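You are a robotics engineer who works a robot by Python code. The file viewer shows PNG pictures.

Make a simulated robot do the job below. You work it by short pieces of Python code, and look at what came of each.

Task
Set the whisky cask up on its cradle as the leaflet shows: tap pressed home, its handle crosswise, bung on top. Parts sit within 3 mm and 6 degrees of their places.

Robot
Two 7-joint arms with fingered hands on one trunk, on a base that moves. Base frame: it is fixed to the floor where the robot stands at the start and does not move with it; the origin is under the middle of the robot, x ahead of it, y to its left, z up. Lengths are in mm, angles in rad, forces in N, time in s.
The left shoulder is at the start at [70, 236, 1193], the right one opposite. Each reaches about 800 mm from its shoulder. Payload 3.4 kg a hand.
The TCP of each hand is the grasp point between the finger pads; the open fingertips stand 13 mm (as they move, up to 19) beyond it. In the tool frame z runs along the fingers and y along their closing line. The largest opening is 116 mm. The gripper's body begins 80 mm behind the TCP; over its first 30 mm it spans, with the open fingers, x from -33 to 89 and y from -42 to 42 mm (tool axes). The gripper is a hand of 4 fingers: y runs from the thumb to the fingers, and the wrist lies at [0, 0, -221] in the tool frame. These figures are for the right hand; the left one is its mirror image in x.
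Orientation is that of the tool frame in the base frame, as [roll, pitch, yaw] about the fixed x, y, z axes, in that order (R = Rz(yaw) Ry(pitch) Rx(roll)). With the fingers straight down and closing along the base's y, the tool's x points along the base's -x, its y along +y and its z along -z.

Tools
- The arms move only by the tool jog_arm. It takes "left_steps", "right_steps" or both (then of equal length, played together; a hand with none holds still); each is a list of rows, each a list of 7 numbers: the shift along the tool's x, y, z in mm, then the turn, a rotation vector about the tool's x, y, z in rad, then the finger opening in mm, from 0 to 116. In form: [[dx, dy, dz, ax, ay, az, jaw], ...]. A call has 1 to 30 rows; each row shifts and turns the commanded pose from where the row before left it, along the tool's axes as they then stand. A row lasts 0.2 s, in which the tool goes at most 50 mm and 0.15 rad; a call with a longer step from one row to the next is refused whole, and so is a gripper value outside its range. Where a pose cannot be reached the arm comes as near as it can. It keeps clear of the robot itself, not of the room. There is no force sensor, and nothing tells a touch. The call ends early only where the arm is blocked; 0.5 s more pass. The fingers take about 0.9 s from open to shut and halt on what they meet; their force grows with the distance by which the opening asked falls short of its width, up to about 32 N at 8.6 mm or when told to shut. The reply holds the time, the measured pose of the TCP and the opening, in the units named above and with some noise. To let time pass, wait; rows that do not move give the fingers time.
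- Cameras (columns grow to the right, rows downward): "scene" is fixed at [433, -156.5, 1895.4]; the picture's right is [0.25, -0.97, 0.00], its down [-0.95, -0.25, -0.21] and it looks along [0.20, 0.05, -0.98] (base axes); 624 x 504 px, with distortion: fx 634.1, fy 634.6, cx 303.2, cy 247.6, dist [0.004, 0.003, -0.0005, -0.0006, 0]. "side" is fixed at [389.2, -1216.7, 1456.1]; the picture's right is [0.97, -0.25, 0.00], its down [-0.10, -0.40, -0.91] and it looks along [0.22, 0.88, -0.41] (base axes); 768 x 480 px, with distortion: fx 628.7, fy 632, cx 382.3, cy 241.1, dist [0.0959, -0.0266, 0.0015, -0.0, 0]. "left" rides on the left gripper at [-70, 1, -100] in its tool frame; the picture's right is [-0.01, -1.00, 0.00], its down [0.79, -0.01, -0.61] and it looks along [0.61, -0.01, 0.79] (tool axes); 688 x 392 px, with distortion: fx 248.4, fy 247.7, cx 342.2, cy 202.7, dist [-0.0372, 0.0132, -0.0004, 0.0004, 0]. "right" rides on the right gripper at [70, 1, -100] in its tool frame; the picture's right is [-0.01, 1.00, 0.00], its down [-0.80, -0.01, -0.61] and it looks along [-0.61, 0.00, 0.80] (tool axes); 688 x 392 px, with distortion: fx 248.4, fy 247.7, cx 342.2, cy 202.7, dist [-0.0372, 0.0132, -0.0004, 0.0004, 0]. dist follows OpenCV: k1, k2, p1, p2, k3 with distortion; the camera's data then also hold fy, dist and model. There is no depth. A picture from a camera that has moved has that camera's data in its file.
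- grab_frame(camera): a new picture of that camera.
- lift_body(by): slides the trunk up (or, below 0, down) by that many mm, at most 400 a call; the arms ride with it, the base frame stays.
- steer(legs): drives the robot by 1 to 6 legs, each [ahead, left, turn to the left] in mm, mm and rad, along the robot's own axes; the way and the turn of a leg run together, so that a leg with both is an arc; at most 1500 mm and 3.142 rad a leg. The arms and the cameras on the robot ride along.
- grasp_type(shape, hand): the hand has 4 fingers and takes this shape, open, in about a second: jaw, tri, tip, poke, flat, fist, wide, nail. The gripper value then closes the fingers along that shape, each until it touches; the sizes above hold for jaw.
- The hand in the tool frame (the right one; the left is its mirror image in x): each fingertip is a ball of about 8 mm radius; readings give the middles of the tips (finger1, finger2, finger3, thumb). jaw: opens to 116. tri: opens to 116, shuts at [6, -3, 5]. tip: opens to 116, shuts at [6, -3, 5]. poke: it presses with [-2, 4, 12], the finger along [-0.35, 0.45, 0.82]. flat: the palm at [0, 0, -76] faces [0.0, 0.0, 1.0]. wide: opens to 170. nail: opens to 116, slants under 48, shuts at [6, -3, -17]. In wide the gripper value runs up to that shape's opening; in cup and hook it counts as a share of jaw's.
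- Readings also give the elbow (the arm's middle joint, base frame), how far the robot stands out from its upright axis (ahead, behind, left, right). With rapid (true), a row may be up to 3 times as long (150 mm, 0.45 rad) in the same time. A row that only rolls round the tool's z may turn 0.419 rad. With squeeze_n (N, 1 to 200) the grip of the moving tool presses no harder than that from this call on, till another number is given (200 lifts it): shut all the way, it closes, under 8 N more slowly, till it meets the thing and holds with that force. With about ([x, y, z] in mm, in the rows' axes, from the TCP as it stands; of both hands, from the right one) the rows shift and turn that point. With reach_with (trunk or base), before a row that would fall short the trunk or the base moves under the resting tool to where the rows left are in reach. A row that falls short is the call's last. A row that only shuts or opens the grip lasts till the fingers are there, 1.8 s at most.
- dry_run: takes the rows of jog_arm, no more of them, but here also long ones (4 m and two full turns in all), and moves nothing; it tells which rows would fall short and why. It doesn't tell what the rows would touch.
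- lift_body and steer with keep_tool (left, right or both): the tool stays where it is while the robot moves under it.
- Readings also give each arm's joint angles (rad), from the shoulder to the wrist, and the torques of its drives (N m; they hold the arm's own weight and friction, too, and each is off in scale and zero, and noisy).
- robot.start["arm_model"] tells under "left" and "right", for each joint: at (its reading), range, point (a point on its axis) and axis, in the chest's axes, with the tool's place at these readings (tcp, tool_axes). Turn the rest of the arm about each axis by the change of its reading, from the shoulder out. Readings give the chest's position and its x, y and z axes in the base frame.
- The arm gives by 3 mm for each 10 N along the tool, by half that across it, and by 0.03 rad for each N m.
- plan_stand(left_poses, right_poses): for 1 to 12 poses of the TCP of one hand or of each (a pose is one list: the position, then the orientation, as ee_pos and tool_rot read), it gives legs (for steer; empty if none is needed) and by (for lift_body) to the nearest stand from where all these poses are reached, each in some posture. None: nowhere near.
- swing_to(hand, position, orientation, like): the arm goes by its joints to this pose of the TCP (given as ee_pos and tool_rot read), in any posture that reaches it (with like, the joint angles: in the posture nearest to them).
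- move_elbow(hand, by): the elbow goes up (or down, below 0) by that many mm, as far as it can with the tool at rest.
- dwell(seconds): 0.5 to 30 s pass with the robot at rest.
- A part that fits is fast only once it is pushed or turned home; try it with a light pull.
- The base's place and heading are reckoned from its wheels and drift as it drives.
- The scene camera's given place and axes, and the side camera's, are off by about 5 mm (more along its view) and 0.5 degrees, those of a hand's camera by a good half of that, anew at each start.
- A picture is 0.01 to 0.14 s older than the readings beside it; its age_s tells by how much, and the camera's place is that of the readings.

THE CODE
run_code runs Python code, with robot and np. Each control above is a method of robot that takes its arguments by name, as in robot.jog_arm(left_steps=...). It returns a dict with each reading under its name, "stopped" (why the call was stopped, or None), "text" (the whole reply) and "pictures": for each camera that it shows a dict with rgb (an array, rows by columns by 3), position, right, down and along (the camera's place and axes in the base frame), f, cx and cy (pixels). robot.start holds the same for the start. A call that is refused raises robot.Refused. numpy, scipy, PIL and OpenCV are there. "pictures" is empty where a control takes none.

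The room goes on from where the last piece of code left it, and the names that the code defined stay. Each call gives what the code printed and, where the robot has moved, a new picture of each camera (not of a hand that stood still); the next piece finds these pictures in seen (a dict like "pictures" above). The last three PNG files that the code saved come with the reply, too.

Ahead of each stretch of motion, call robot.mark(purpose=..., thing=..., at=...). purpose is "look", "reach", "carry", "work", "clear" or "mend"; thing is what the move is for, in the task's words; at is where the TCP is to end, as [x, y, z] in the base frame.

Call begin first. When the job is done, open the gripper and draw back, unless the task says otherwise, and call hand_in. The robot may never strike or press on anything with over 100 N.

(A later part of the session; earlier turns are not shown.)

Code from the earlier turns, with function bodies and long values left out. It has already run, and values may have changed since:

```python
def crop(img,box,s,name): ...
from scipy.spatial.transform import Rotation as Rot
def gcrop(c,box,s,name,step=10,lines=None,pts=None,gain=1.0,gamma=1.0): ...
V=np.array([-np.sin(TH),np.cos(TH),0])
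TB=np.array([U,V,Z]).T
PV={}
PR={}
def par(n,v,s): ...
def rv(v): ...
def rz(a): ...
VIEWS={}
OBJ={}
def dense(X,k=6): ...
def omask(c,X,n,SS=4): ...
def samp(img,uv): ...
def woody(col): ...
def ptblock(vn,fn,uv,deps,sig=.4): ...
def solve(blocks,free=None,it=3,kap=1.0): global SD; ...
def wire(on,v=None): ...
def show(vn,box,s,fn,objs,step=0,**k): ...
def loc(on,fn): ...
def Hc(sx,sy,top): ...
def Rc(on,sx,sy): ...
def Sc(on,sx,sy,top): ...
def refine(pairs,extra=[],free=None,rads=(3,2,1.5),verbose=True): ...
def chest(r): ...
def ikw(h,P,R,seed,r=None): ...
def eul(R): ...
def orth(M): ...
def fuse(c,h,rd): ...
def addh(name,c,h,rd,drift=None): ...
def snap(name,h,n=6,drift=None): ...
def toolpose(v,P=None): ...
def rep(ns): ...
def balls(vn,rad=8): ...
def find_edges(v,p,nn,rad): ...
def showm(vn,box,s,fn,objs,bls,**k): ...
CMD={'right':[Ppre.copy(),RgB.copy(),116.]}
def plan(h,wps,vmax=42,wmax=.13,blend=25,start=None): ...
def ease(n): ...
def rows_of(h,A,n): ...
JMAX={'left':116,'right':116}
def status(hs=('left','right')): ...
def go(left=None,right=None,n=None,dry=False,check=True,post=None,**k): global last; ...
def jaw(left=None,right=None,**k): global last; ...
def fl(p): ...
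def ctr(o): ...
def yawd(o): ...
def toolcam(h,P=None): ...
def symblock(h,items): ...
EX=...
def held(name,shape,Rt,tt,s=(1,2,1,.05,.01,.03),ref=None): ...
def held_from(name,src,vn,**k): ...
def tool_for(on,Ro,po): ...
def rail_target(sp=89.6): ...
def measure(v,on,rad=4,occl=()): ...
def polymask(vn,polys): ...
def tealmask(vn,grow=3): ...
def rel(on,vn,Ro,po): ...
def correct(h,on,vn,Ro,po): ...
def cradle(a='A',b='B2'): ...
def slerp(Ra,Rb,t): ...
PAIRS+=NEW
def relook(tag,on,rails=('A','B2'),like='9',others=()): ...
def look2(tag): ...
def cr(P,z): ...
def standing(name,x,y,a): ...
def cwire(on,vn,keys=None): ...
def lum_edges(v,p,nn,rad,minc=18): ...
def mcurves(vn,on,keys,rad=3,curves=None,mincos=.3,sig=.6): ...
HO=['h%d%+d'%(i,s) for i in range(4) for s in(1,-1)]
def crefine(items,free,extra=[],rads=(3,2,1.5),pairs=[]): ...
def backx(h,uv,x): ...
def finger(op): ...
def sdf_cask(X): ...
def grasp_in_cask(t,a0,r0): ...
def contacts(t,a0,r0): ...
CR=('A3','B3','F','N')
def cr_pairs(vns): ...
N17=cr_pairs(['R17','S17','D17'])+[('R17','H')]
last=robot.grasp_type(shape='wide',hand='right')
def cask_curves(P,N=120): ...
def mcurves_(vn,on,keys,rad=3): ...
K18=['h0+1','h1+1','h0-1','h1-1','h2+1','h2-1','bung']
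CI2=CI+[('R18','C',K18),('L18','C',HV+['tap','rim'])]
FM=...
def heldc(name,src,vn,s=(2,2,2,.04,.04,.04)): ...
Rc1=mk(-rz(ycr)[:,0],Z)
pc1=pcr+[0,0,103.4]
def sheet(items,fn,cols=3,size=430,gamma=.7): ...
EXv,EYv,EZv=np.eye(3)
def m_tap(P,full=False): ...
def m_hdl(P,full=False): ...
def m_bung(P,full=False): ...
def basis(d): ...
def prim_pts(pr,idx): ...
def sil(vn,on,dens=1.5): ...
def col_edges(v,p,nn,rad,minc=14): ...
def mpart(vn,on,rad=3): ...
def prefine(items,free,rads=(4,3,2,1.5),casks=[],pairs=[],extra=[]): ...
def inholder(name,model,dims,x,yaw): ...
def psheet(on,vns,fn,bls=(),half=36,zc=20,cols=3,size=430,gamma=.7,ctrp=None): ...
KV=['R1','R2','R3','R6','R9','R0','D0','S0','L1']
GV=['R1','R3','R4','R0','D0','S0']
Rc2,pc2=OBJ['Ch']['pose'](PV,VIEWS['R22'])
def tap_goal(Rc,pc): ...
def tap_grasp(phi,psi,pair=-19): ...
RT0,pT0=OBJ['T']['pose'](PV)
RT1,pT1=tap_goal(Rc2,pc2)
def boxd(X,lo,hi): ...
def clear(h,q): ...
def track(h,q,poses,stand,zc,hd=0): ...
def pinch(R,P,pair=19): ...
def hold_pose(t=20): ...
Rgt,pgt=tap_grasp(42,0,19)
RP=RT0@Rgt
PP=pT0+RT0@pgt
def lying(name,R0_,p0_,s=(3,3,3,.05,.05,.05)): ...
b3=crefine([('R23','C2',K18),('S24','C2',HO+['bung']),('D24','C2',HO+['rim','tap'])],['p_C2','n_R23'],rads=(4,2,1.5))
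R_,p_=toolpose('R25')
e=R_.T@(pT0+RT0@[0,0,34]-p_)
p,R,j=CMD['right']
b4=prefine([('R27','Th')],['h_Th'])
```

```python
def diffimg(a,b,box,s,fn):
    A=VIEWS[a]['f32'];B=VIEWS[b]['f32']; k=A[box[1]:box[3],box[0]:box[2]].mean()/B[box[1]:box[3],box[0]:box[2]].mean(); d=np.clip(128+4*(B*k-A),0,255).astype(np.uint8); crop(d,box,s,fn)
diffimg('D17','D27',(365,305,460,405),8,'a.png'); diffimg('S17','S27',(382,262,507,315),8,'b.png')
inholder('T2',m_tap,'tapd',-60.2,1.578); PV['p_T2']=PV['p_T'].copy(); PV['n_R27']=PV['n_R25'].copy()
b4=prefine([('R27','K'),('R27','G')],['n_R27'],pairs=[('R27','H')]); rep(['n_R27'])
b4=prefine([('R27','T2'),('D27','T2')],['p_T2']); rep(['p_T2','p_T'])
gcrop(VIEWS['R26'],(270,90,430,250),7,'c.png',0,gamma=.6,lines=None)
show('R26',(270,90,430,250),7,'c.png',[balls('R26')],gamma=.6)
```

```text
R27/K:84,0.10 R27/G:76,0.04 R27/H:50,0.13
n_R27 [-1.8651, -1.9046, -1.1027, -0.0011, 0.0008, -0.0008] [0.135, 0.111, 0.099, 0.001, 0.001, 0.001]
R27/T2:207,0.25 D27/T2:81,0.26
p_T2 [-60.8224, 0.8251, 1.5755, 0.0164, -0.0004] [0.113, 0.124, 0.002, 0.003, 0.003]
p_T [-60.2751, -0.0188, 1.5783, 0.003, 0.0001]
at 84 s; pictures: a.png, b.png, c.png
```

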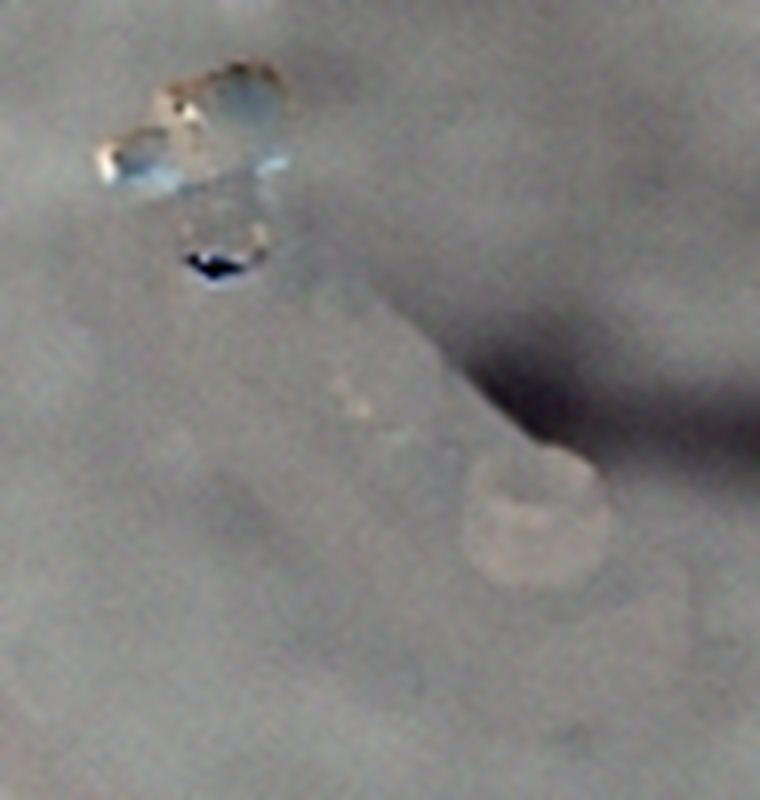

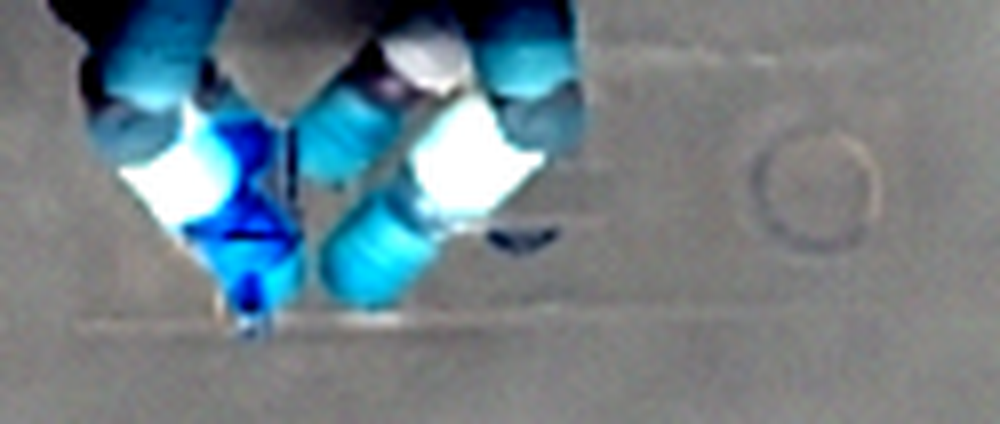

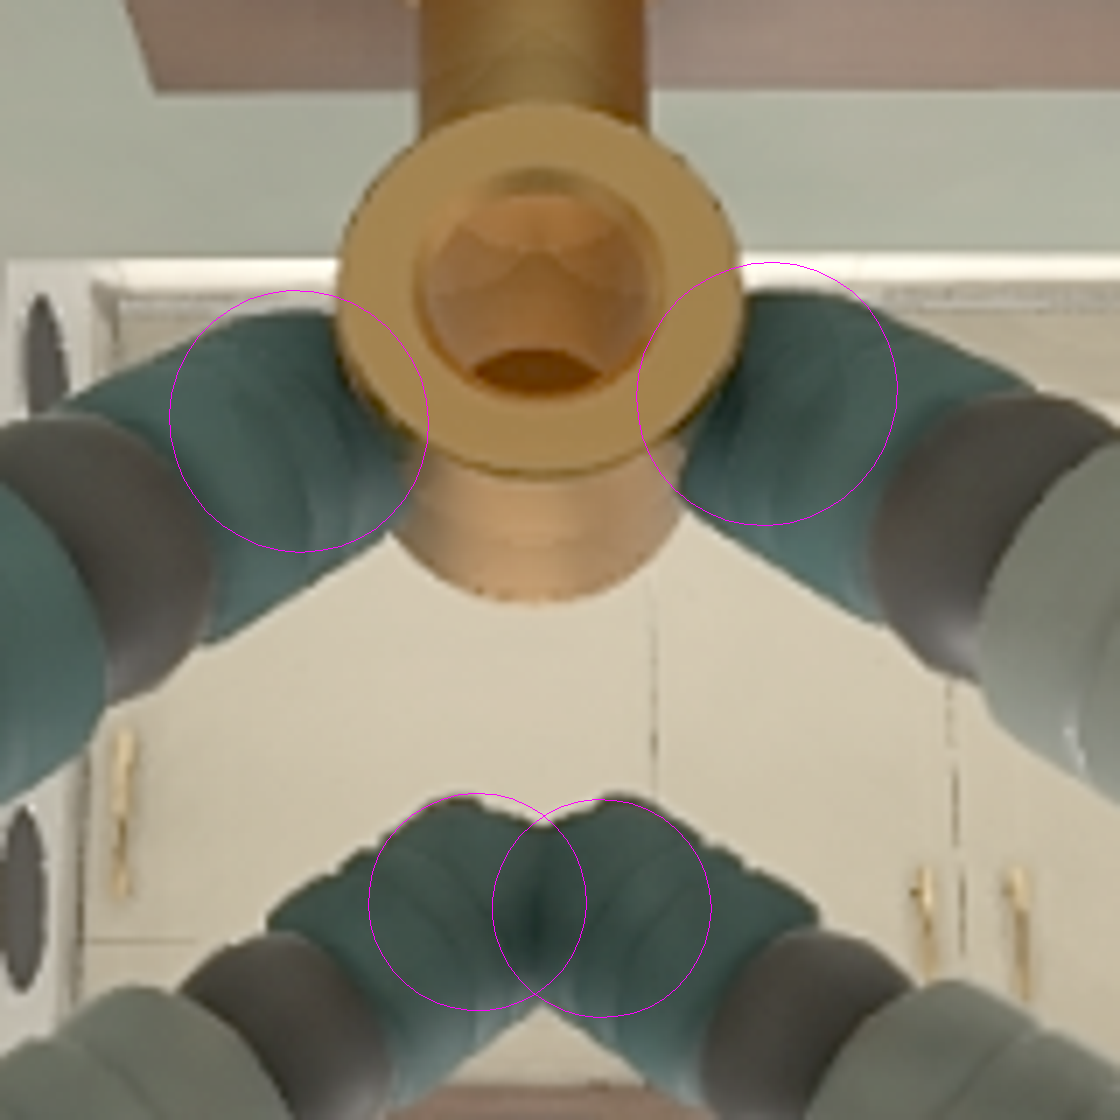

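```python
robot.mark(purpose='mend',thing='tap',at=fl(PP))
last=robot.grasp_type(shape='tri',hand='right'); JMAX['right']=116; CMD['right'][2]=116
print(last['right_fingertips'],last['right_grip_width'])
```

```text
[[19.0, 64.1, 4.8], [-18.9, 63.7, 5.8], [-18.3, -64.0, 4.3], [18.8, -64.9, 4.9]] 116.0
at 85 s; pictures: scene, right, side
```

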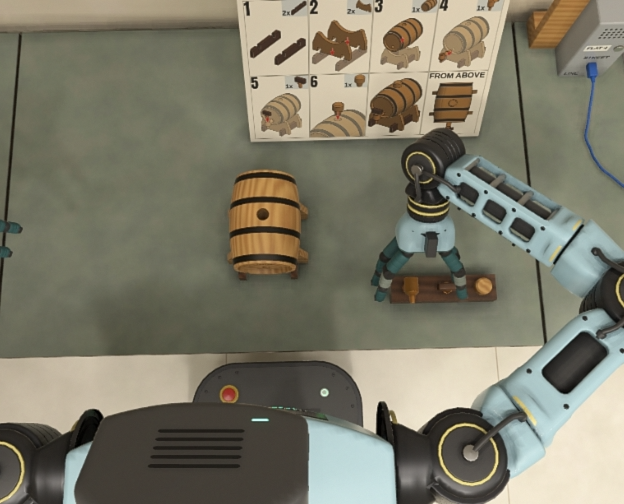

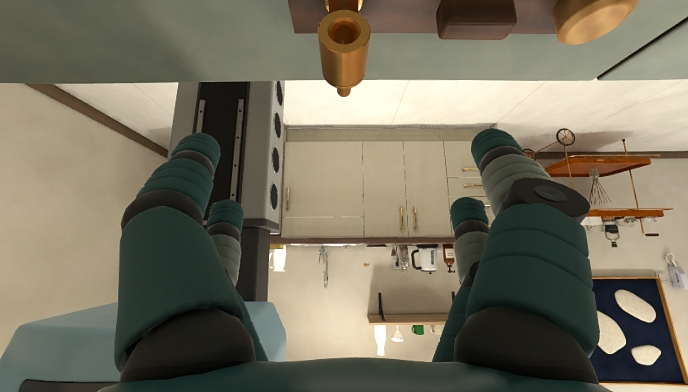

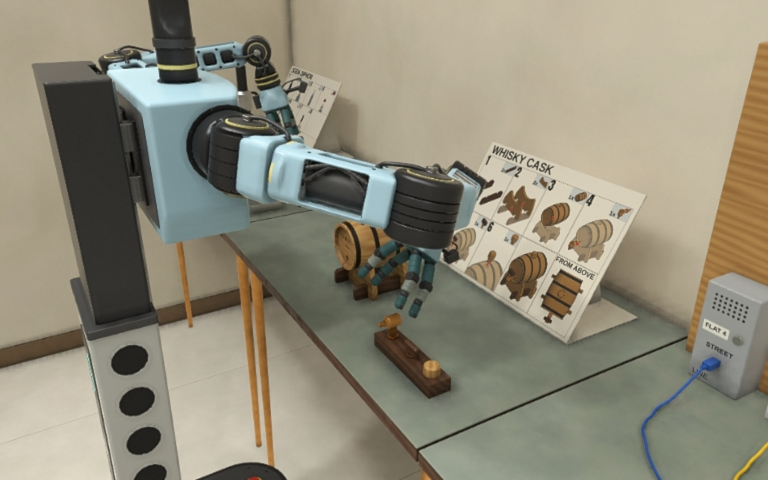

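```python
p,R,j=CMD['right']
go(right=[(p-[0,0,12],R,34)],n=5); print(last['right_fingertips'])
snap('R28','right'); tealmask('R28',2)
```

```text
t 86.3 stopped None
right pos [ 634.7 -281.2  912. ] tb [ 534.93 -442.46  912.  ] dev [-0.91  0.4  -2.14] rot [0.0026, -0.0023, 0.0011] grip 36.5 q [1.363, 1.03, -1.67, 1.85, -1.216, 1.826, -0.726] tq [9.15, 0.51, 6.2, 0.67, 0.49, 0.34, -0.01]
[[18.8, 26.3, 5.1], [-19.3, 28.1, 5.4], [-19.2, -26.8, 5.3], [17.6, -24.8, 3.6]]
at 86 s; pictures: scene, right, side
```

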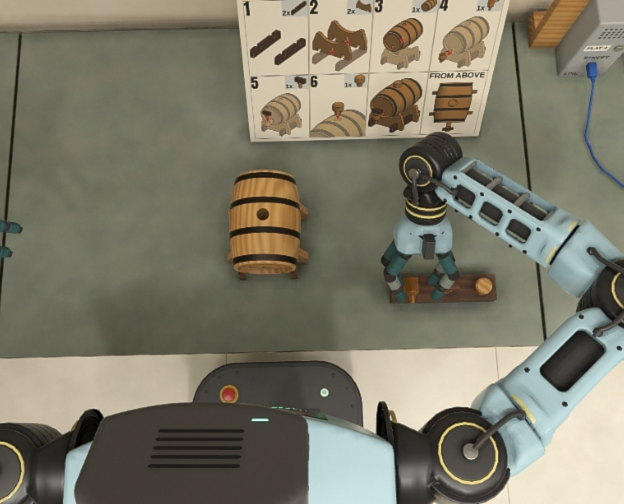

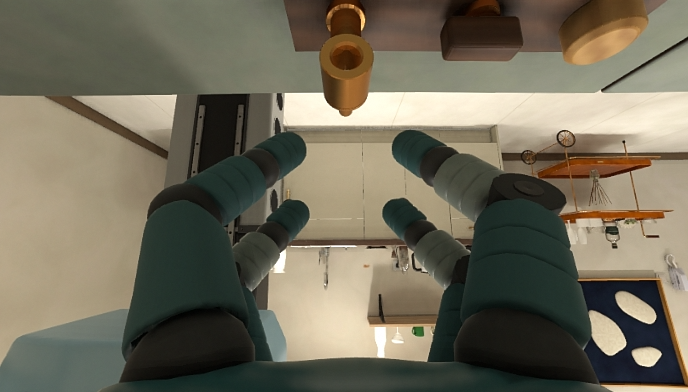

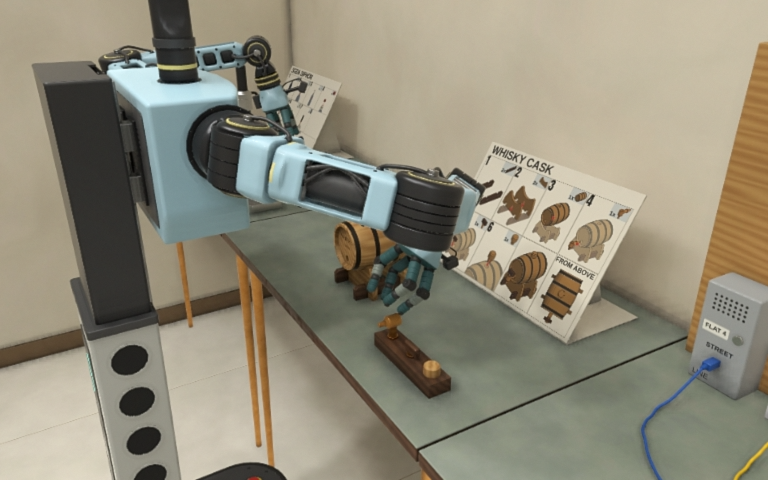

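```python
def inholder6(name,model,dims,v0):
    par('p_'+name,v0,[2,2,2,.04,.04,.08])
    def pose(P,v=None):
        R,t=OBJ['H']['pose'](P); k=P['p_'+name]; return R@rv([k[3],k[4],0])@rz(k[5]),t+R@[k[0],k[1],P['hold'][1]+k[2]]
    OBJ[name]=dict(model=model,pose=pose,deps=['p_'+name,dims,'p_H','hold','z0'])
def m_tap(P,full=False):
    hb,rb,xt,xc,xk,xs,r0,r1,rn,rc,hc,rs=P['tapd']
    L=[('rev',np.array([0,0,hb]),EXv,[(xt,rb),(xc,rb),(xk,r0),(xs,r1)]),('rev',np.zeros(3),EZv,[(0,rc),(hc*.8,rc),(hc,rn),(hb,rn)])]
    if full: a,b,c,d=P['spig']; L.append(('rev',np.zeros(3),EZv,[(0,a),(-b,a),(-d,c)]))
    return L
OBJ['T']['model']=m_tap
for nm in('Ta','Tb'): inholder6(nm,m_tap,'tapd',[-60.3,0,0,0,0,1.578])
for vn in('R24','R25','R26','R28','R27'): PR['n_'+vn]=(np.zeros(6),np.array([1,1,1,.003,.003,.003]))
OBJ['Ta']['deps']+= []; 
it=[(v,'Ta') for v in ['R1','R2','R6','R7','R9','D0','S0','R24','R25']]+[(v,o) for v in('R24','R25','R28','R27') for o in 'KG']+[('R28','Tb'),('R27','Tb'),('D27','Tb')]+[(v,'K') for v in KV]+[(v,'G') for v in GV]
b4=prefine(it,['p_Ta','p_Tb','tapd','hdld','bungd','p_K','p_G','n_R24','n_R25','n_R27','n_R28'],pairs=[(v,'H') for v in('R24','R25','R28','R27')],rads=(3,2,1.5)); rep(['p_Ta','p_Tb','tapd','hdld','bungd','n_R24','n_R25','n_R27','n_R28'])
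psheet('Tb',['R28','D27'],'b.png',b4,half=40,cols=2,size=700,zc=18)
```

```text
R1/Ta:77,0.32 R2/Ta:91,0.07 R6/Ta:172,0.17 R7/Ta:161,0.34 R9/Ta:73,0.25 D0/Ta:80,0.18 S0/Ta:62,0.24 R24/Ta:196,0.10 R25/Ta:212,0.12 R24/K:123,0.07 R24/G:114,0.07 R25/K:139,0.09 R25/G:123,0.07 R28/K:122,0.07 R28/G:97,0.04 R27/K:82,0.05 R27/G:74,0.03 R28/Tb:197,0.09 R27/Tb:162,0.06 D27/Tb:79,0.14 R1/K:75,0.38 R2/K:73,0.31 R3/K:120,0.12 R6/K:68,0.17 R9/K:91,0.17 R0/K:31,0.16 D0/K:37,0.23 S0/K:47,0.77 L1/K:26,0.34 R1/G:70,0.13 R3/G:90,0.06 R4/G:113,0.27 R0/G:49,0.29 D0/G:57,0.19 S0/G:49,0.32 R24/H:119,0.07 R25/H:93,0.10 R28/H:65,0.08 R27/H:50,0.09
p_Ta [-59.9645, -0.2804, 0.5154, 0.0028, -0.0018, 1.5697] [0.043, 0.068, 0.177, 0.003, 0.001, 0.002]
p_Tb [-60.7709, 0.3218, 0.4795, 0.0066, -0.0016, 1.5768] [0.066, 0.201, 0.217, 0.005, 0.002, 0.002]
tapd [33.4063, 11.2663, 12.0753, -11.6386, -17.1242, -29.5085, 4.8018, 3.8622, 7.3408, 9.524, 4.34, 6.0] [0.18, 0.018, 0.126, 0.123, 0.474, 0.168, 0.141, 0.065, 0.038, 0.033, 0.255, 1.0]
hdld [17.6271, 5.5651, 4.2877, 21.5991, 2.0001, 9.7566, 3.9412] [0.072, 0.094, 0.126, 0.092, 0.251, 0.06, 0.26]
bungd [13.8883, 14.9278, 11.3446, 17.645] [0.019, 0.068, 0.117, 0.113]
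n_R24 [-1.6116, -0.4917, -0.7828, -0.0034, -0.0002, 0.0033] [0.16, 0.063, 0.073, 0.001, 0.002, 0.001]
n_R25 [-1.4127, -0.7133, -0.6442, -0.0035, 0.0011, 0.0019] [0.122, 0.048, 0.052, 0.001, 0.002, 0.001]
n_R27 [-2.0462, -1.9118, -1.2488, -0.002, 0.0001, 0.0001] [0.204, 0.118, 0.11, 0.001, 0.002, 0.001]
n_R28 [-1.8412, -0.5695, -0.2514, -0.0018, 0.0004, 0.0009] [0.18, 0.099, 0.093, 0.001, 0.002, 0.001]
at 86 s; pictures: b.png
```

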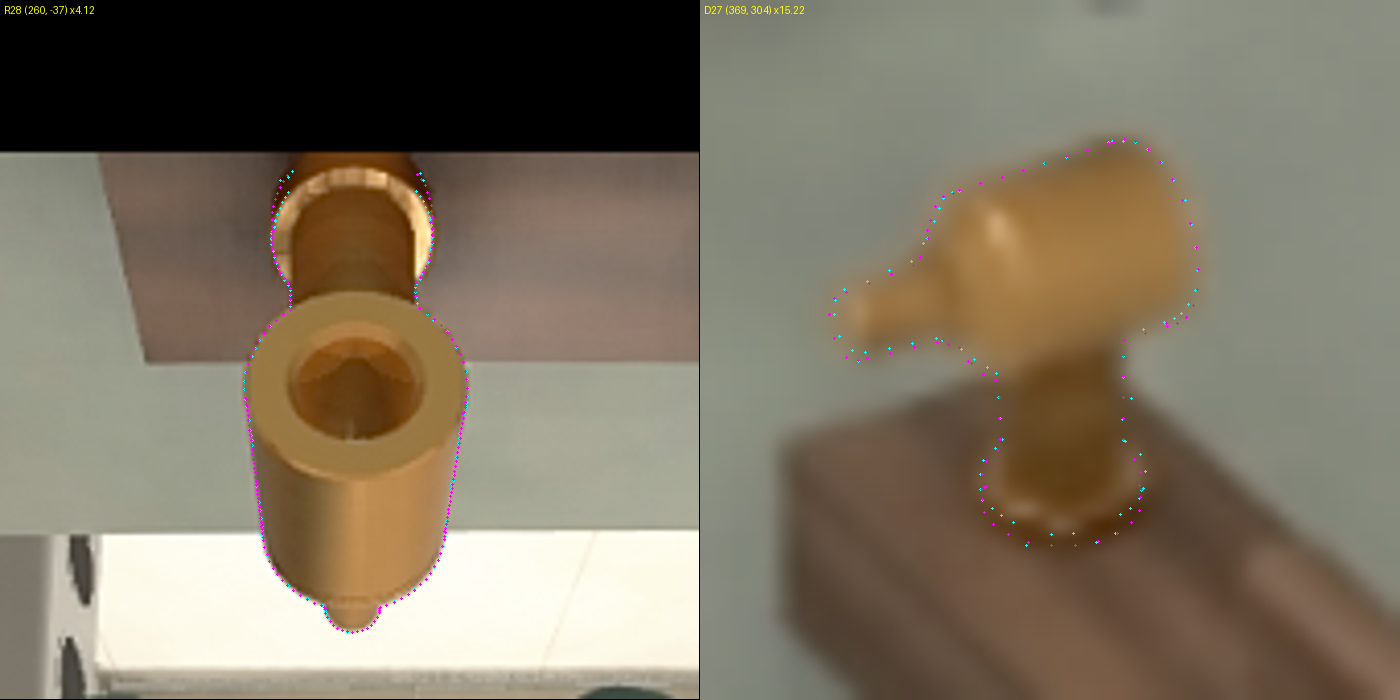

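```python
for vn in('R24','R25','R26','R28','R27'): PR['n_'+vn]=(np.zeros(6),np.array([.45,.45,.45,.0012,.0012,.0012]))
PAIRS2=PAIRS+N17+[(v,'H') for v in('R24','R25','R28','R27','R26')]
PV['n_R26']=PV['n_R25'].copy()
b4=prefine([('R26','K'),('R26','G')],['n_R26'],pairs=[('R26','H')],rads=(3,2))
it2=it+[('R26','K'),('R26','G')]
b4=prefine(it2,None,rads=(1.5,1.5),pairs=PAIRS2,casks=CI2,extra=EX)
rep(['c_right','c_left','z0','rail','hold','tapd','p_Tb','p_H','p_F','p_N']+[n for n in SD if n.startswith('n_R')])
print([b['res'](PV) for b in EX]); print(toolcam('right')['position'])
show('R28',(230,100,470,260),5,'c.png',[balls('R28')],gamma=.6)
```

```text
R26/K:141,0.07 R26/G:117,0.07 R26/H:92,0.10
R1/Ta:77,0.16 R2/Ta:94,0.11 R6/Ta:171,0.16 R7/Ta:161,0.29 R9/Ta:73,0.10 D0/Ta:82,0.19 S0/Ta:66,0.19 R24/Ta:197,0.10 R25/Ta:210,0.10 R24/K:122,0.06 R24/G:115,0.04 R25/K:139,0.06 R25/G:118,0.07 R28/K:123,0.06 R28/G:98,0.03 R27/K:83,0.05 R27/G:74,0.03 R28/Tb:199,0.09 R27/Tb:162,0.06 D27/Tb:82,0.20 R1/K:68,0.33 R2/K:71,0.26 R3/K:117,0.08 R6/K:69,0.15 R9/K:90,0.08 R0/K:32,0.14 D0/K:37,0.25 S0/K:45,0.71 L1/K:27,0.27 R1/G:71,0.17 R3/G:92,0.05 R4/G:114,0.09 R0/G:49,0.12 D0/G:59,0.22 S0/G:49,0.29 R26/K:141,0.06 R26/G:114,0.05 S0/C:238,0.13 D0/C:441,0.19 R1/C:130,0.07 L1/C:196,0.12 R6/C:27,0.11 R0/C:109,0.08 R18/C:137,0.20 L18/C:234,0.09 S0/A:81,0.18 S0/B:83,0.09 S0/H:111,0.31 S0/S1:80,0.10 S0/S2:74,0.10 D0/A:75,0.09 D0/B:83,0.06 D0/H:99,0.14 D0/S1:45,0.17 D0/S2:42,0.15 R0/B:72,0.12 R0/H:84,0.13 R1/A:78,0.12 R1/B:94,0.10 R1/H:179,0.22 L1/A:100,0.22 L1/H:108,0.24 R1/S1:87,0.20 R2/B:142,0.25 R2/H:100,0.17 R3/B:229,0.14 R3/H:75,0.11 L3/S1:172,0.10 L3/S2:223,0.22 R4/B:255,0.13 L4/S1:321,0.21 L4/S2:373,0.14 R6/A:142,0.08 R6/H:55,0.10 R6/Bh:290,0.13 S6/Bh:45,0.13 D6/Bh:42,0.09 S6/A:81,0.19 R7/A:181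,0.07 R7/Bh:287,0.15 R8/A:151,0.07 R8/B2:284,0.13 L9/A:15,0.22 L9/B2:182,0.25 L9/S2h:330,0.14 R9/A:79,0.12 R9/B2:127,0.12 R9/S2h:31,0.37 S9/A:46,0.21 S9/B2:106,0.14 S9/S2h:19,0.15 D9/A:61,0.10 D9/B2:72,0.16 D9/S2h:17,0.21 R9/H:70,0.14 R9/S1:130,0.20 R17/A3:54,0.12 R17/B3:75,0.12 R17/F:82,0.13 R17/N:83,0.12 S17/A3:52,0.19 S17/B3:85,0.19 S17/F:69,0.11 S17/N:70,0.08 D17/A3:26,0.11 D17/B3:40,0.15 D17/F:31,0.13 D17/N:30,0.07 R17/H:71,0.11 R24/H:118,0.07 R25/H:94,0.07 R28/H:65,0.08 R27/H:50,0.08 R26/H:93,0.07
c_right [-2.4574, 0.6484, 6.7485, -0.0031, 0.0007, 0.0029] [0.111, 0.272, 0.221, 0.001, 0.001, 0.0]
c_left [0.4184, -0.4678, 2.1487, -0.0138, -0.0011, -0.0004] [0.155, 0.359, 0.372, 0.001, 0.001, 0.001]
z0 [800.3581] [0.333]
rail [74.6557, 29.3896, 5.705, 39.9437, 6.4345, 15.1493, 5.8696, 1.4461] [0.095, 0.066, 0.158, 0.091, 0.025, 0.049, 0.019, 0.094]
hold [89.7672, 25.6967, 21.8773] [0.089, 0.103, 0.041]
tapd [33.5144, 11.3352, 11.8402, -11.7934, -17.7743, -29.5631, 4.6579, 3.9228, 7.3593, 9.5816, 4.4311, 6.0] [0.174, 0.021, 0.131, 0.125, 0.461, 0.174, 0.139, 0.064, 0.038, 0.033, 0.241, 1.0]
p_Tb [-60.857, 0.516, 0.5406, 0.0012, 0.0004, 1.5748] [0.091, 0.21, 0.217, 0.005, 0.002, 0.002]
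p_H [660.7324, -336.2544, -1.2878] [0.182, 0.183, 0.001]
p_F [711.6443, -9.1496, -1.29] [0.217, 0.31, 0.002]
p_N [634.8927, -30.251, -1.2877] [0.222, 0.277, 0.002]
n_R1 [-0.7267, 0.2556, 0.744, -0.0004, 0.0012, 0.0002] [0.276, 0.226, 0.193, 0.001, 0.001, 0.0]
n_R2 [0.9747, 0.428, 0.0447, 0.0003, -0.0005, -0.0004] [0.246, 0.253, 0.23, 0.001, 0.001, 0.001]
n_R6 [-0.0405, 0.9099, -0.22, -0.0001, 0.0003, 0.0005] [0.181, 0.159, 0.158, 0.001, 0.001, 0.001]
n_R7 [0.2477, -0.2926, 0.0939, -0.0003, 0.0001, -0.0] [0.188, 0.183, 0.172, 0.001, 0.001, 0.001]
n_R9 [-0.7733, -0.1318, 0.3892, 0.0005, 0.0009, 0.0006] [0.21, 0.21, 0.186, 0.001, 0.001, 0.001]
n_R24 [-0.1061, 0.2512, -0.2012, -0.0006, 0.0001, -0.0002] [0.198, 0.151, 0.149, 0.001, 0.001, 0.001]
n_R25 [-0.1439, 0.0965, -0.1797, -0.0009, 0.0, -0.0002] [0.184, 0.151, 0.146, 0.001, 0.001, 0.001]
n_R28 [-0.5887, 0.2435, 0.319, 0.0, 0.0002, -0.0002] [0.196, 0.162, 0.155, 0.001, 0.001, 0.001]
n_R27 [-0.74, -1.1001, -0.6088, -0.0004, 0.0003, -0.0008] [0.203, 0.167, 0.162, 0.001, 0.001, 0.001]
n_R3 [0.7958, 0.181, 0.2391, 0.0002, -0.0003, 0.0001] [0.194, 0.225, 0.197, 0.001, 0.001, 0.001]
n_R0 [0.0183, -0.0011, 0.1031, 0.0002, 0.0, -0.0] [0.448, 0.448, 0.294, 0.001, 0.001, 0.001]
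n_R4 [-0.1728, 0.2929, -0.5117, -0.0002, 0.0009, 0.0005] [0.189, 0.23, 0.184, 0.001, 0.001, 0.001]
n_R26 [0.0174, -0.0314, 0.244, 0.0003, 0.0004, -0.0001] [0.188, 0.157, 0.15, 0.001, 0.001, 0.001]
n_R18 [0.1084, 0.01, 0.55, -0.0001, -0.0008, -0.0002] [0.279, 0.252, 0.226, 0.001, 0.001, 0.001]
n_R8 [0.3075, -0.1817, -0.2014, 0.0003, 0.0003, 0.0008] [0.196, 0.146, 0.17, 0.001, 0.001, 0.001]
n_R17 [-0.19, -0.167, -0.1117, -0.0004, -0.0003, -0.0] [0.278, 0.296, 0.267, 0.001, 0.001, 0.001]
[array([-0.54, -0.14, -0.38,  0.46, -0.26,  0.34]), array([-0.36,  0.  ,  0.27, -0.37,  0.18,  0.03])]
[ 65.41  -1.3  -95.43]
at 86 s; pictures: c.png
```

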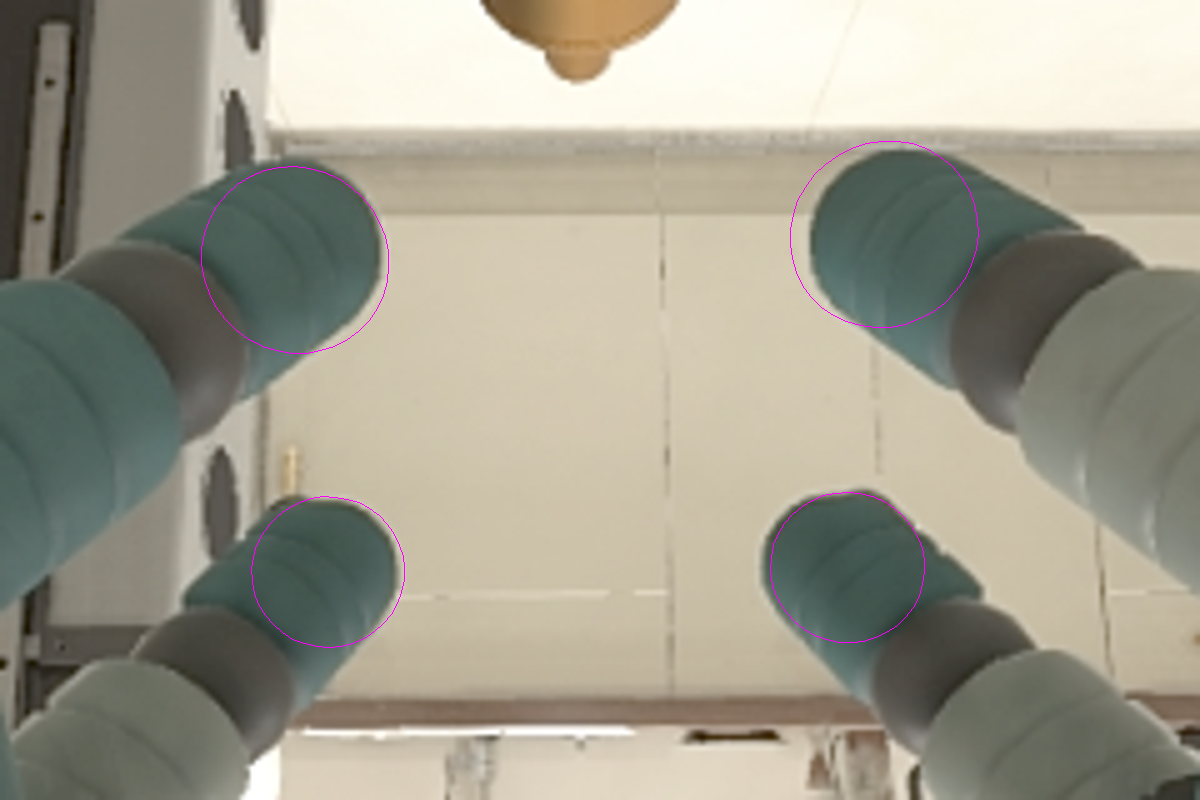

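```python
def tips_in(on,vn):
    R,p=toolpose(vn); Ro,po=OBJ[on]['pose'](PV,VIEWS[vn]); return ((p+VIEWS[vn]['tips']@R.T)-po)@Ro
print('before',tips_in('Ta','R25')[[0,3]],'closed',tips_in('Ta','R26')[[0,3]])
RT0,pT0=OBJ['Tb']['pose'](PV); hb=PV['tapd'][0]
R_,p_=toolpose('R28'); cur=p_+R_@[18.6,0.3,4.5]; want=pT0+RT0@[0,0,hb-2.2]
p,R,j=CMD['right']; print(want-cur)
go(right=[(p+want-cur,R,33)],vmax=14)
snap('R29','right'); tealmask('R29',2)
b4=prefine([('R29','Tb'),('R29','K'),('R29','G')],['n_R29'],pairs=[('R29','H')]); rep(['n_R29']); print(tips_in('Tb','R29')[[0,3]],hb)
```

```text
before [[  1.02 -23.15  33.85]
 [ -1.43  25.53  34.52]] closed [[  0.92 -13.57  35.59]
 [  0.22  15.33  36.92]]
[ -0.2   -0.04 -38.77]
t 87.8 stopped None
right pos [ 633.6 -280.4  874.6] tb [ 534.09 -441.39  874.6 ] dev [-1.81  1.23 -0.76] rot [0.002, -0.0004, 0.0011] grip 33.6 q [1.302, 0.99, -1.719, 1.784, -1.276, 1.749, -0.775] tq [9.21, 1.22, 5.86, 1.31, 0.42, 0.31, -0.02]
R29/Tb:214,0.14 R29/K:141,0.14 R29/G:121,0.05 R29/H:96,0.07
n_R29 [-0.3182, 0.4333, 0.1834, -0.0002, -0.0001, -0.0001] [0.082, 0.035, 0.039, 0.0, 0.001, 0.001]
[[ -0.43 -24.75  31.85]
 [ -0.18  25.35  31.96]] 33.5143583703475
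at 88 s; pictures: scene, right, side
```

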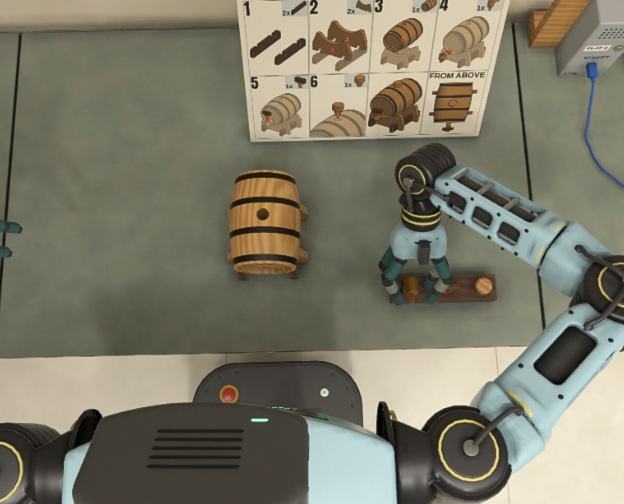

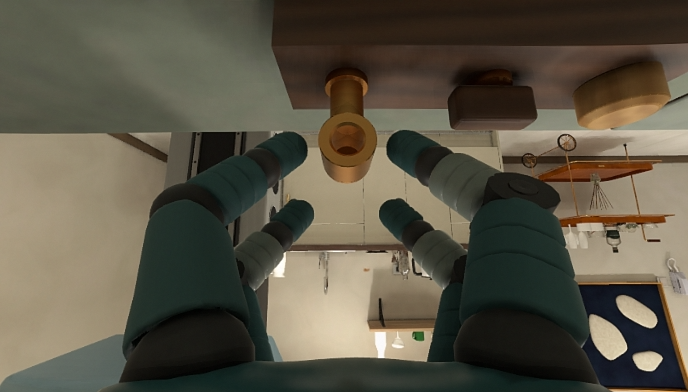

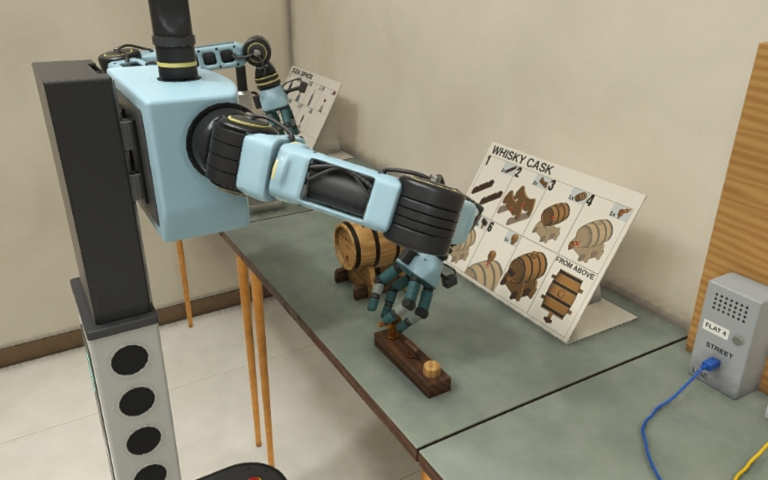

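```python
jaw(right=0,squeeze_n=14); print(last['right_fingertips'])
snap('R30','right'); tealmask('R30',2)
heldc('Th','Tb','R29',s=(2,1.5,2,.05,.08,.05)); OBJ['Th']['model']=m_tap; OBJ['Th']['deps']=['h_Th','tapd']
b4=prefine([('R30','Th'),('R30','K'),('R30','G')],['h_Th','n_R30'],pairs=[('R30','H')]); rep(['h_Th','n_R30']); print(tips_in('Th','R30')[[0,3]])
R_,p_=OBJ['Th']['pose'](PV,VIEWS['R30']); print('tap in holder',RT0.T@(p_-pT0))
psheet('Th',['R30'],'b.png',b4,half=45,cols=1,size=800)
```

```text
t 89.3 stopped None
right pos [ 633.4 -280.1  874.2] tb [ 533.97 -441.05  874.2 ] dev [-2.01  1.53 -1.16] rot [0.0026, -0.0023, 0.0011] grip 14.7 q [1.302, 0.99, -1.719, 1.784, -1.278, 1.747, -0.775] tq [9.84, 0.71, 6.07, 0.95, 0.5, 0.37, 0.02]
[[18.9, 19.6, 5.0], [-18.7, 6.2, 4.6], [-18.7, -6.9, 4.6], [17.8, -18.8, 4.3]]
R30/Th:193,0.10 R30/K:141,0.08 R30/G:123,0.05 R30/H:95,0.07
h_Th [0.3353, -0.3252, 0.5266, -0.0007, 0.006, -0.0032] [0.282, 0.052, 0.089, 0.002, 0.006, 0.003]
n_R30 [-0.3257, 0.4568, 0.2291, -0.0004, 0.0002, -0.0002] [0.092, 0.052, 0.054, 0.001, 0.001, 0.001]
[[ -0.55 -18.94  31.12]
 [ -1.16  19.45  32.47]]
tap in holder [0.26 0.06 0.14]
at 89 s; pictures: scene, right, side, b.png
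```

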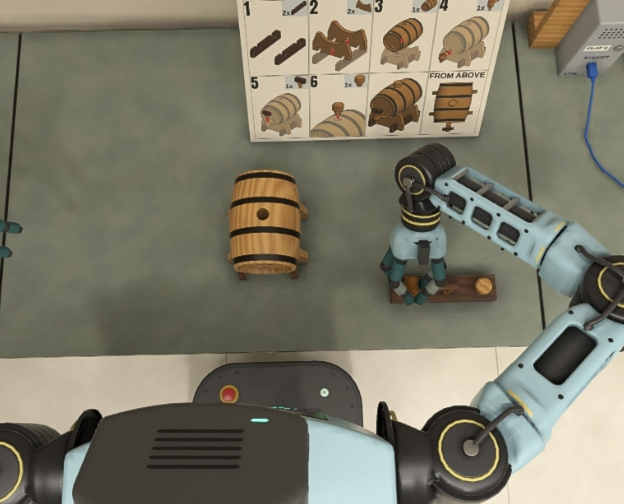

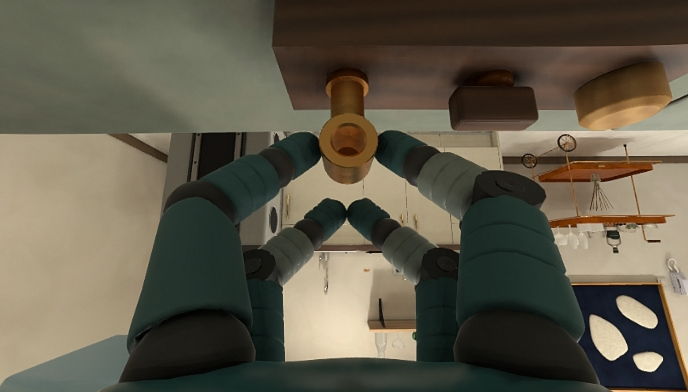

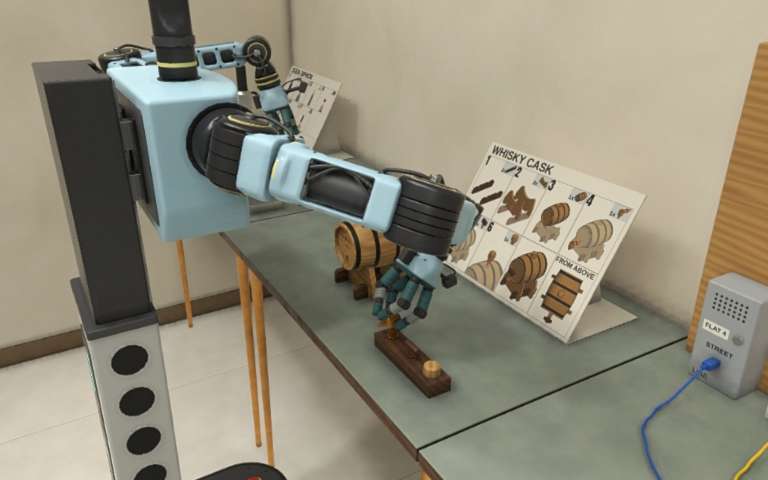

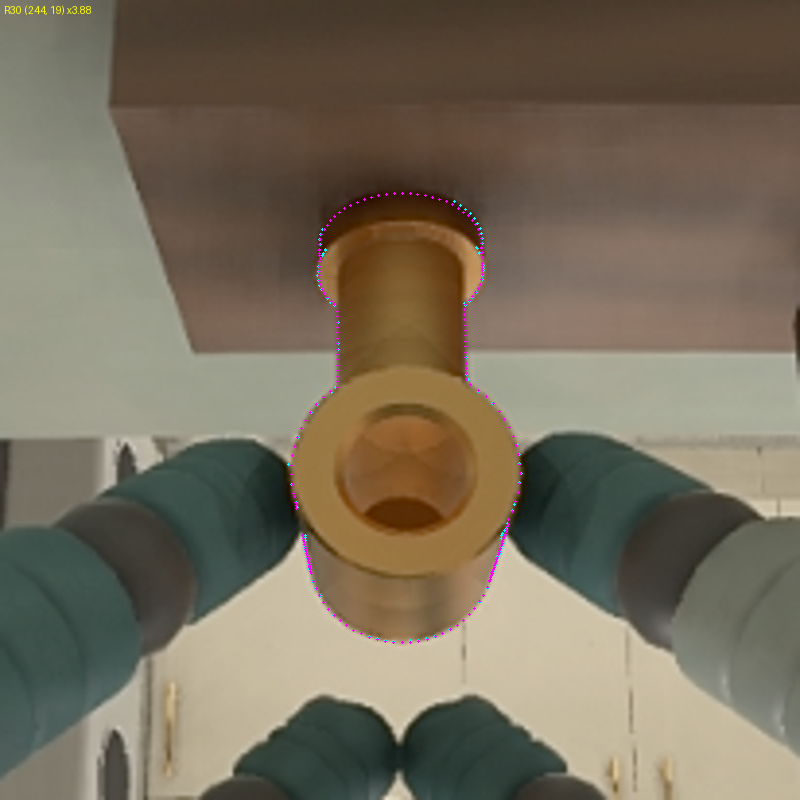

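```python
p,R,j=CMD['right']
robot.mark(purpose='carry',thing='tap',at=fl(pT1+RT1@pgt))
go(right=[(p+[-.5,0,10],R,0)],n=3); print(last['right_fingertips'])
snap('R31','right'); tealmask('R31',2)
b4=prefine([('R31','K'),('R31','G')],['n_R31'],pairs=[('R31','H')],rads=(4,2))
b4=prefine([('R31','Th')],['h_Th'],rads=(6,4,2,1.5)); rep(['h_Th','n_R31']); print(tips_in('Th','R31')[[0,3]])
R_,p_=OBJ['Th']['pose'](PV,VIEWS['R31']); print('tap in holder',RT0.T@(p_-pT0))
psheet('Th',['R31'],'b.png',b4,half=45,cols=1,size=800)
```

```text
t 90.5 stopped None
right pos [ 634.1 -282.1  884.3] tb [ 534.11 -443.16  884.3 ] dev [-0.81 -0.47 -1.06] rot [0.0026, -0.0023, 0.0011] grip 14.0 q [1.316, 1.004, -1.707, 1.805, -1.264, 1.766, -0.763] tq [9.92, 0.16, 5.99, 0.54, 0.6, 0.45, 0.0]
[[19.0, 15.8, 4.4], [-18.2, 6.6, 2.6], [-19.4, -4.8, 3.9], [17.9, -17.1, 3.8]]
R31/K:142,0.06 R31/G:116,0.08 R31/H:86,0.07
R31/Th:195,0.11
h_Th [1.5774, -0.8025, 2.2058, -0.0287, -0.0025, -0.0007] [0.195, 0.047, 0.085, 0.002, 0.005, 0.004]
n_R31 [-0.4293, 0.8666, 0.1377, 0.0001, 0.0004, -0.0007] 
[[ -1.12 -15.49  29.42]
 [ -1.66  17.36  31.6 ]]
tap in holder [ 1.43 -1.14 12.11]
at 91 s; pictures: scene, right, side, b.png
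```

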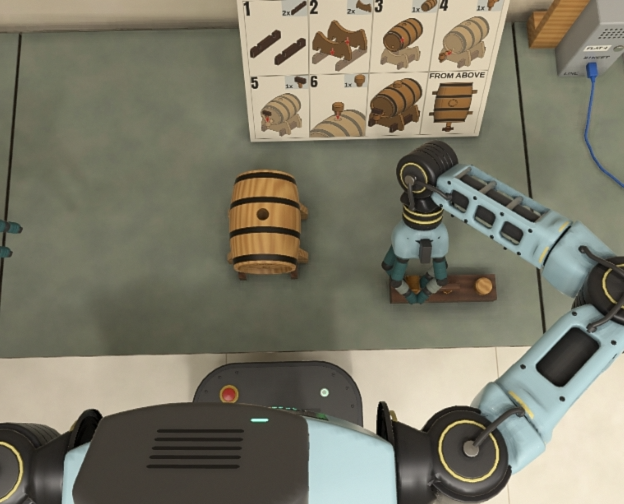

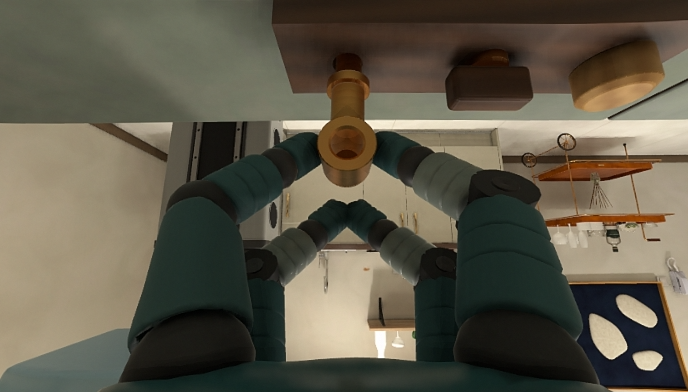

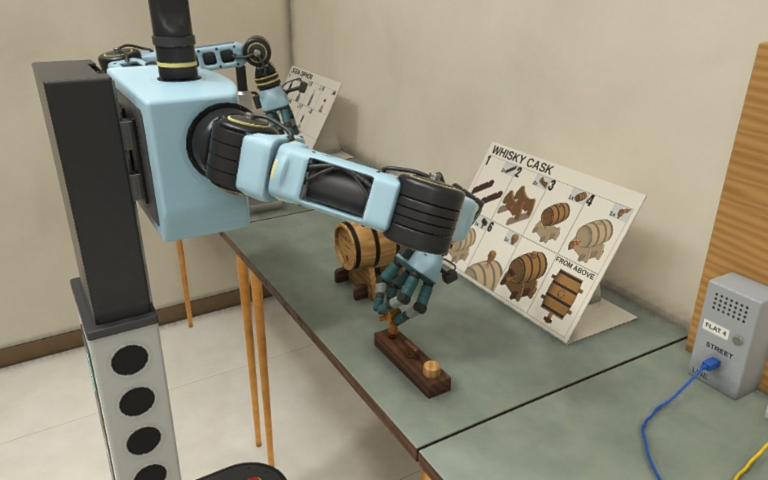

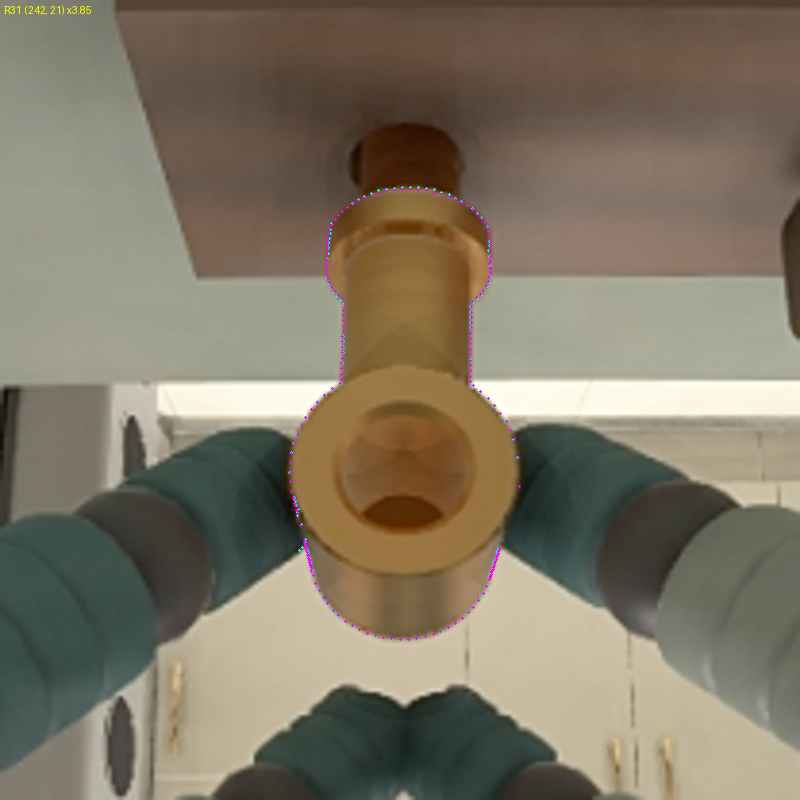

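```python
def tapchk(vn,rads=(6,4,2,1.5),on='Th'):
    snap(vn,'right'); tealmask(vn,2); b=prefine([(vn,on)],['h_'+on],rads=rads); a,t=OBJ[on]['inhand'](PV)
    print('t',last['t'],'h',PV['h_'+on].round(3).tolist(),'tips',tips_in(on,vn)[[0,3]].round(1).tolist(),'nominal tip',(a.T@(np.array([18.6,0,4.3])-t)).round(2)); return b
PR['h_Th']=(np.zeros(6),np.array([5,3,8,.15,.3,.15]))
b4=tapchk('R32a')
last=robot.dwell(seconds=1.0); b4=tapchk('R32'); print(last['right_fingertips'])
```

```text
R32a/Th:194,0.12
t 90.5 h [1.573, -0.806, 2.208, -0.029, -0.003, 0.0] tips [[-1.1, -15.5, 29.4], [-1.6, 17.4, 31.6]] nominal tip [-1.4   0.28 30.24]
R32/Th:189,0.11
t 91.5 h [1.88, -0.058, 3.063, 0.004, -0.001, -0.011] tips [[-1.3, -15.3, 29.0], [-1.5, 16.8, 30.6]] nominal tip [-1.77  0.5  29.36]
[[19.0, 15.8, 4.4], [-18.3, 5.4, 3.3], [-19.4, -4.8, 3.9], [18.1, -16.3, 3.0]]
at 92 s; pictures: scene, side
```

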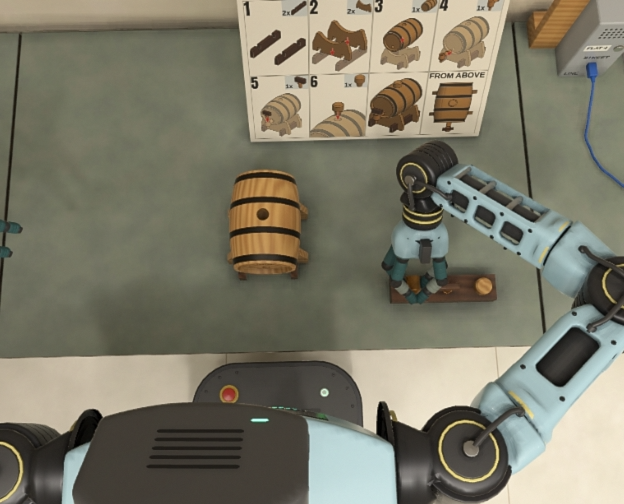

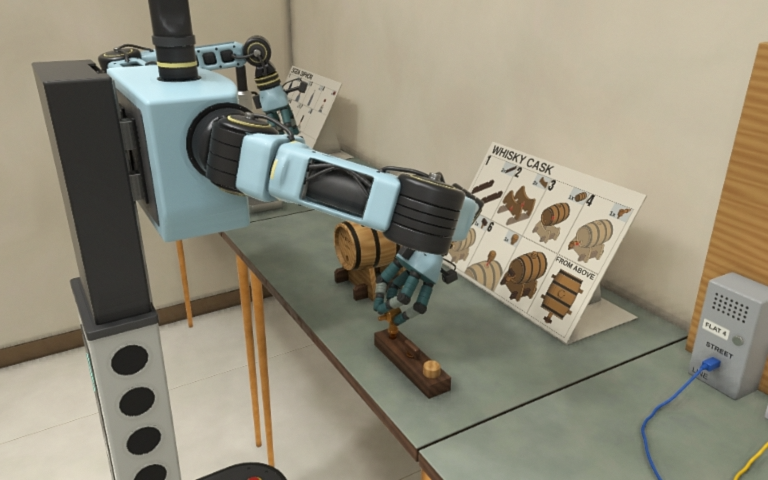

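```python
last=robot.dwell(seconds=1.0); b4=tapchk('R33'); print(last['right_fingertips'],last['right_joint torques'])
```

```text
R33/Th:188,0.11
t 92.5 h [1.903, -0.049, 3.073, 0.004, -0.001, -0.01] tips [[-1.3, -15.3, 29.0], [-1.5, 16.8, 30.6]] nominal tip [-1.78  0.49 29.35]
[[19.0, 15.8, 4.4], [-18.3, 5.4, 3.3], [-19.4, -4.8, 3.9], [18.1, -16.3, 3.0]] [9.79, 0.72, 6.06, 0.99, 0.56, 0.41, -0.01]
at 93 s; pictures: scene, side
```

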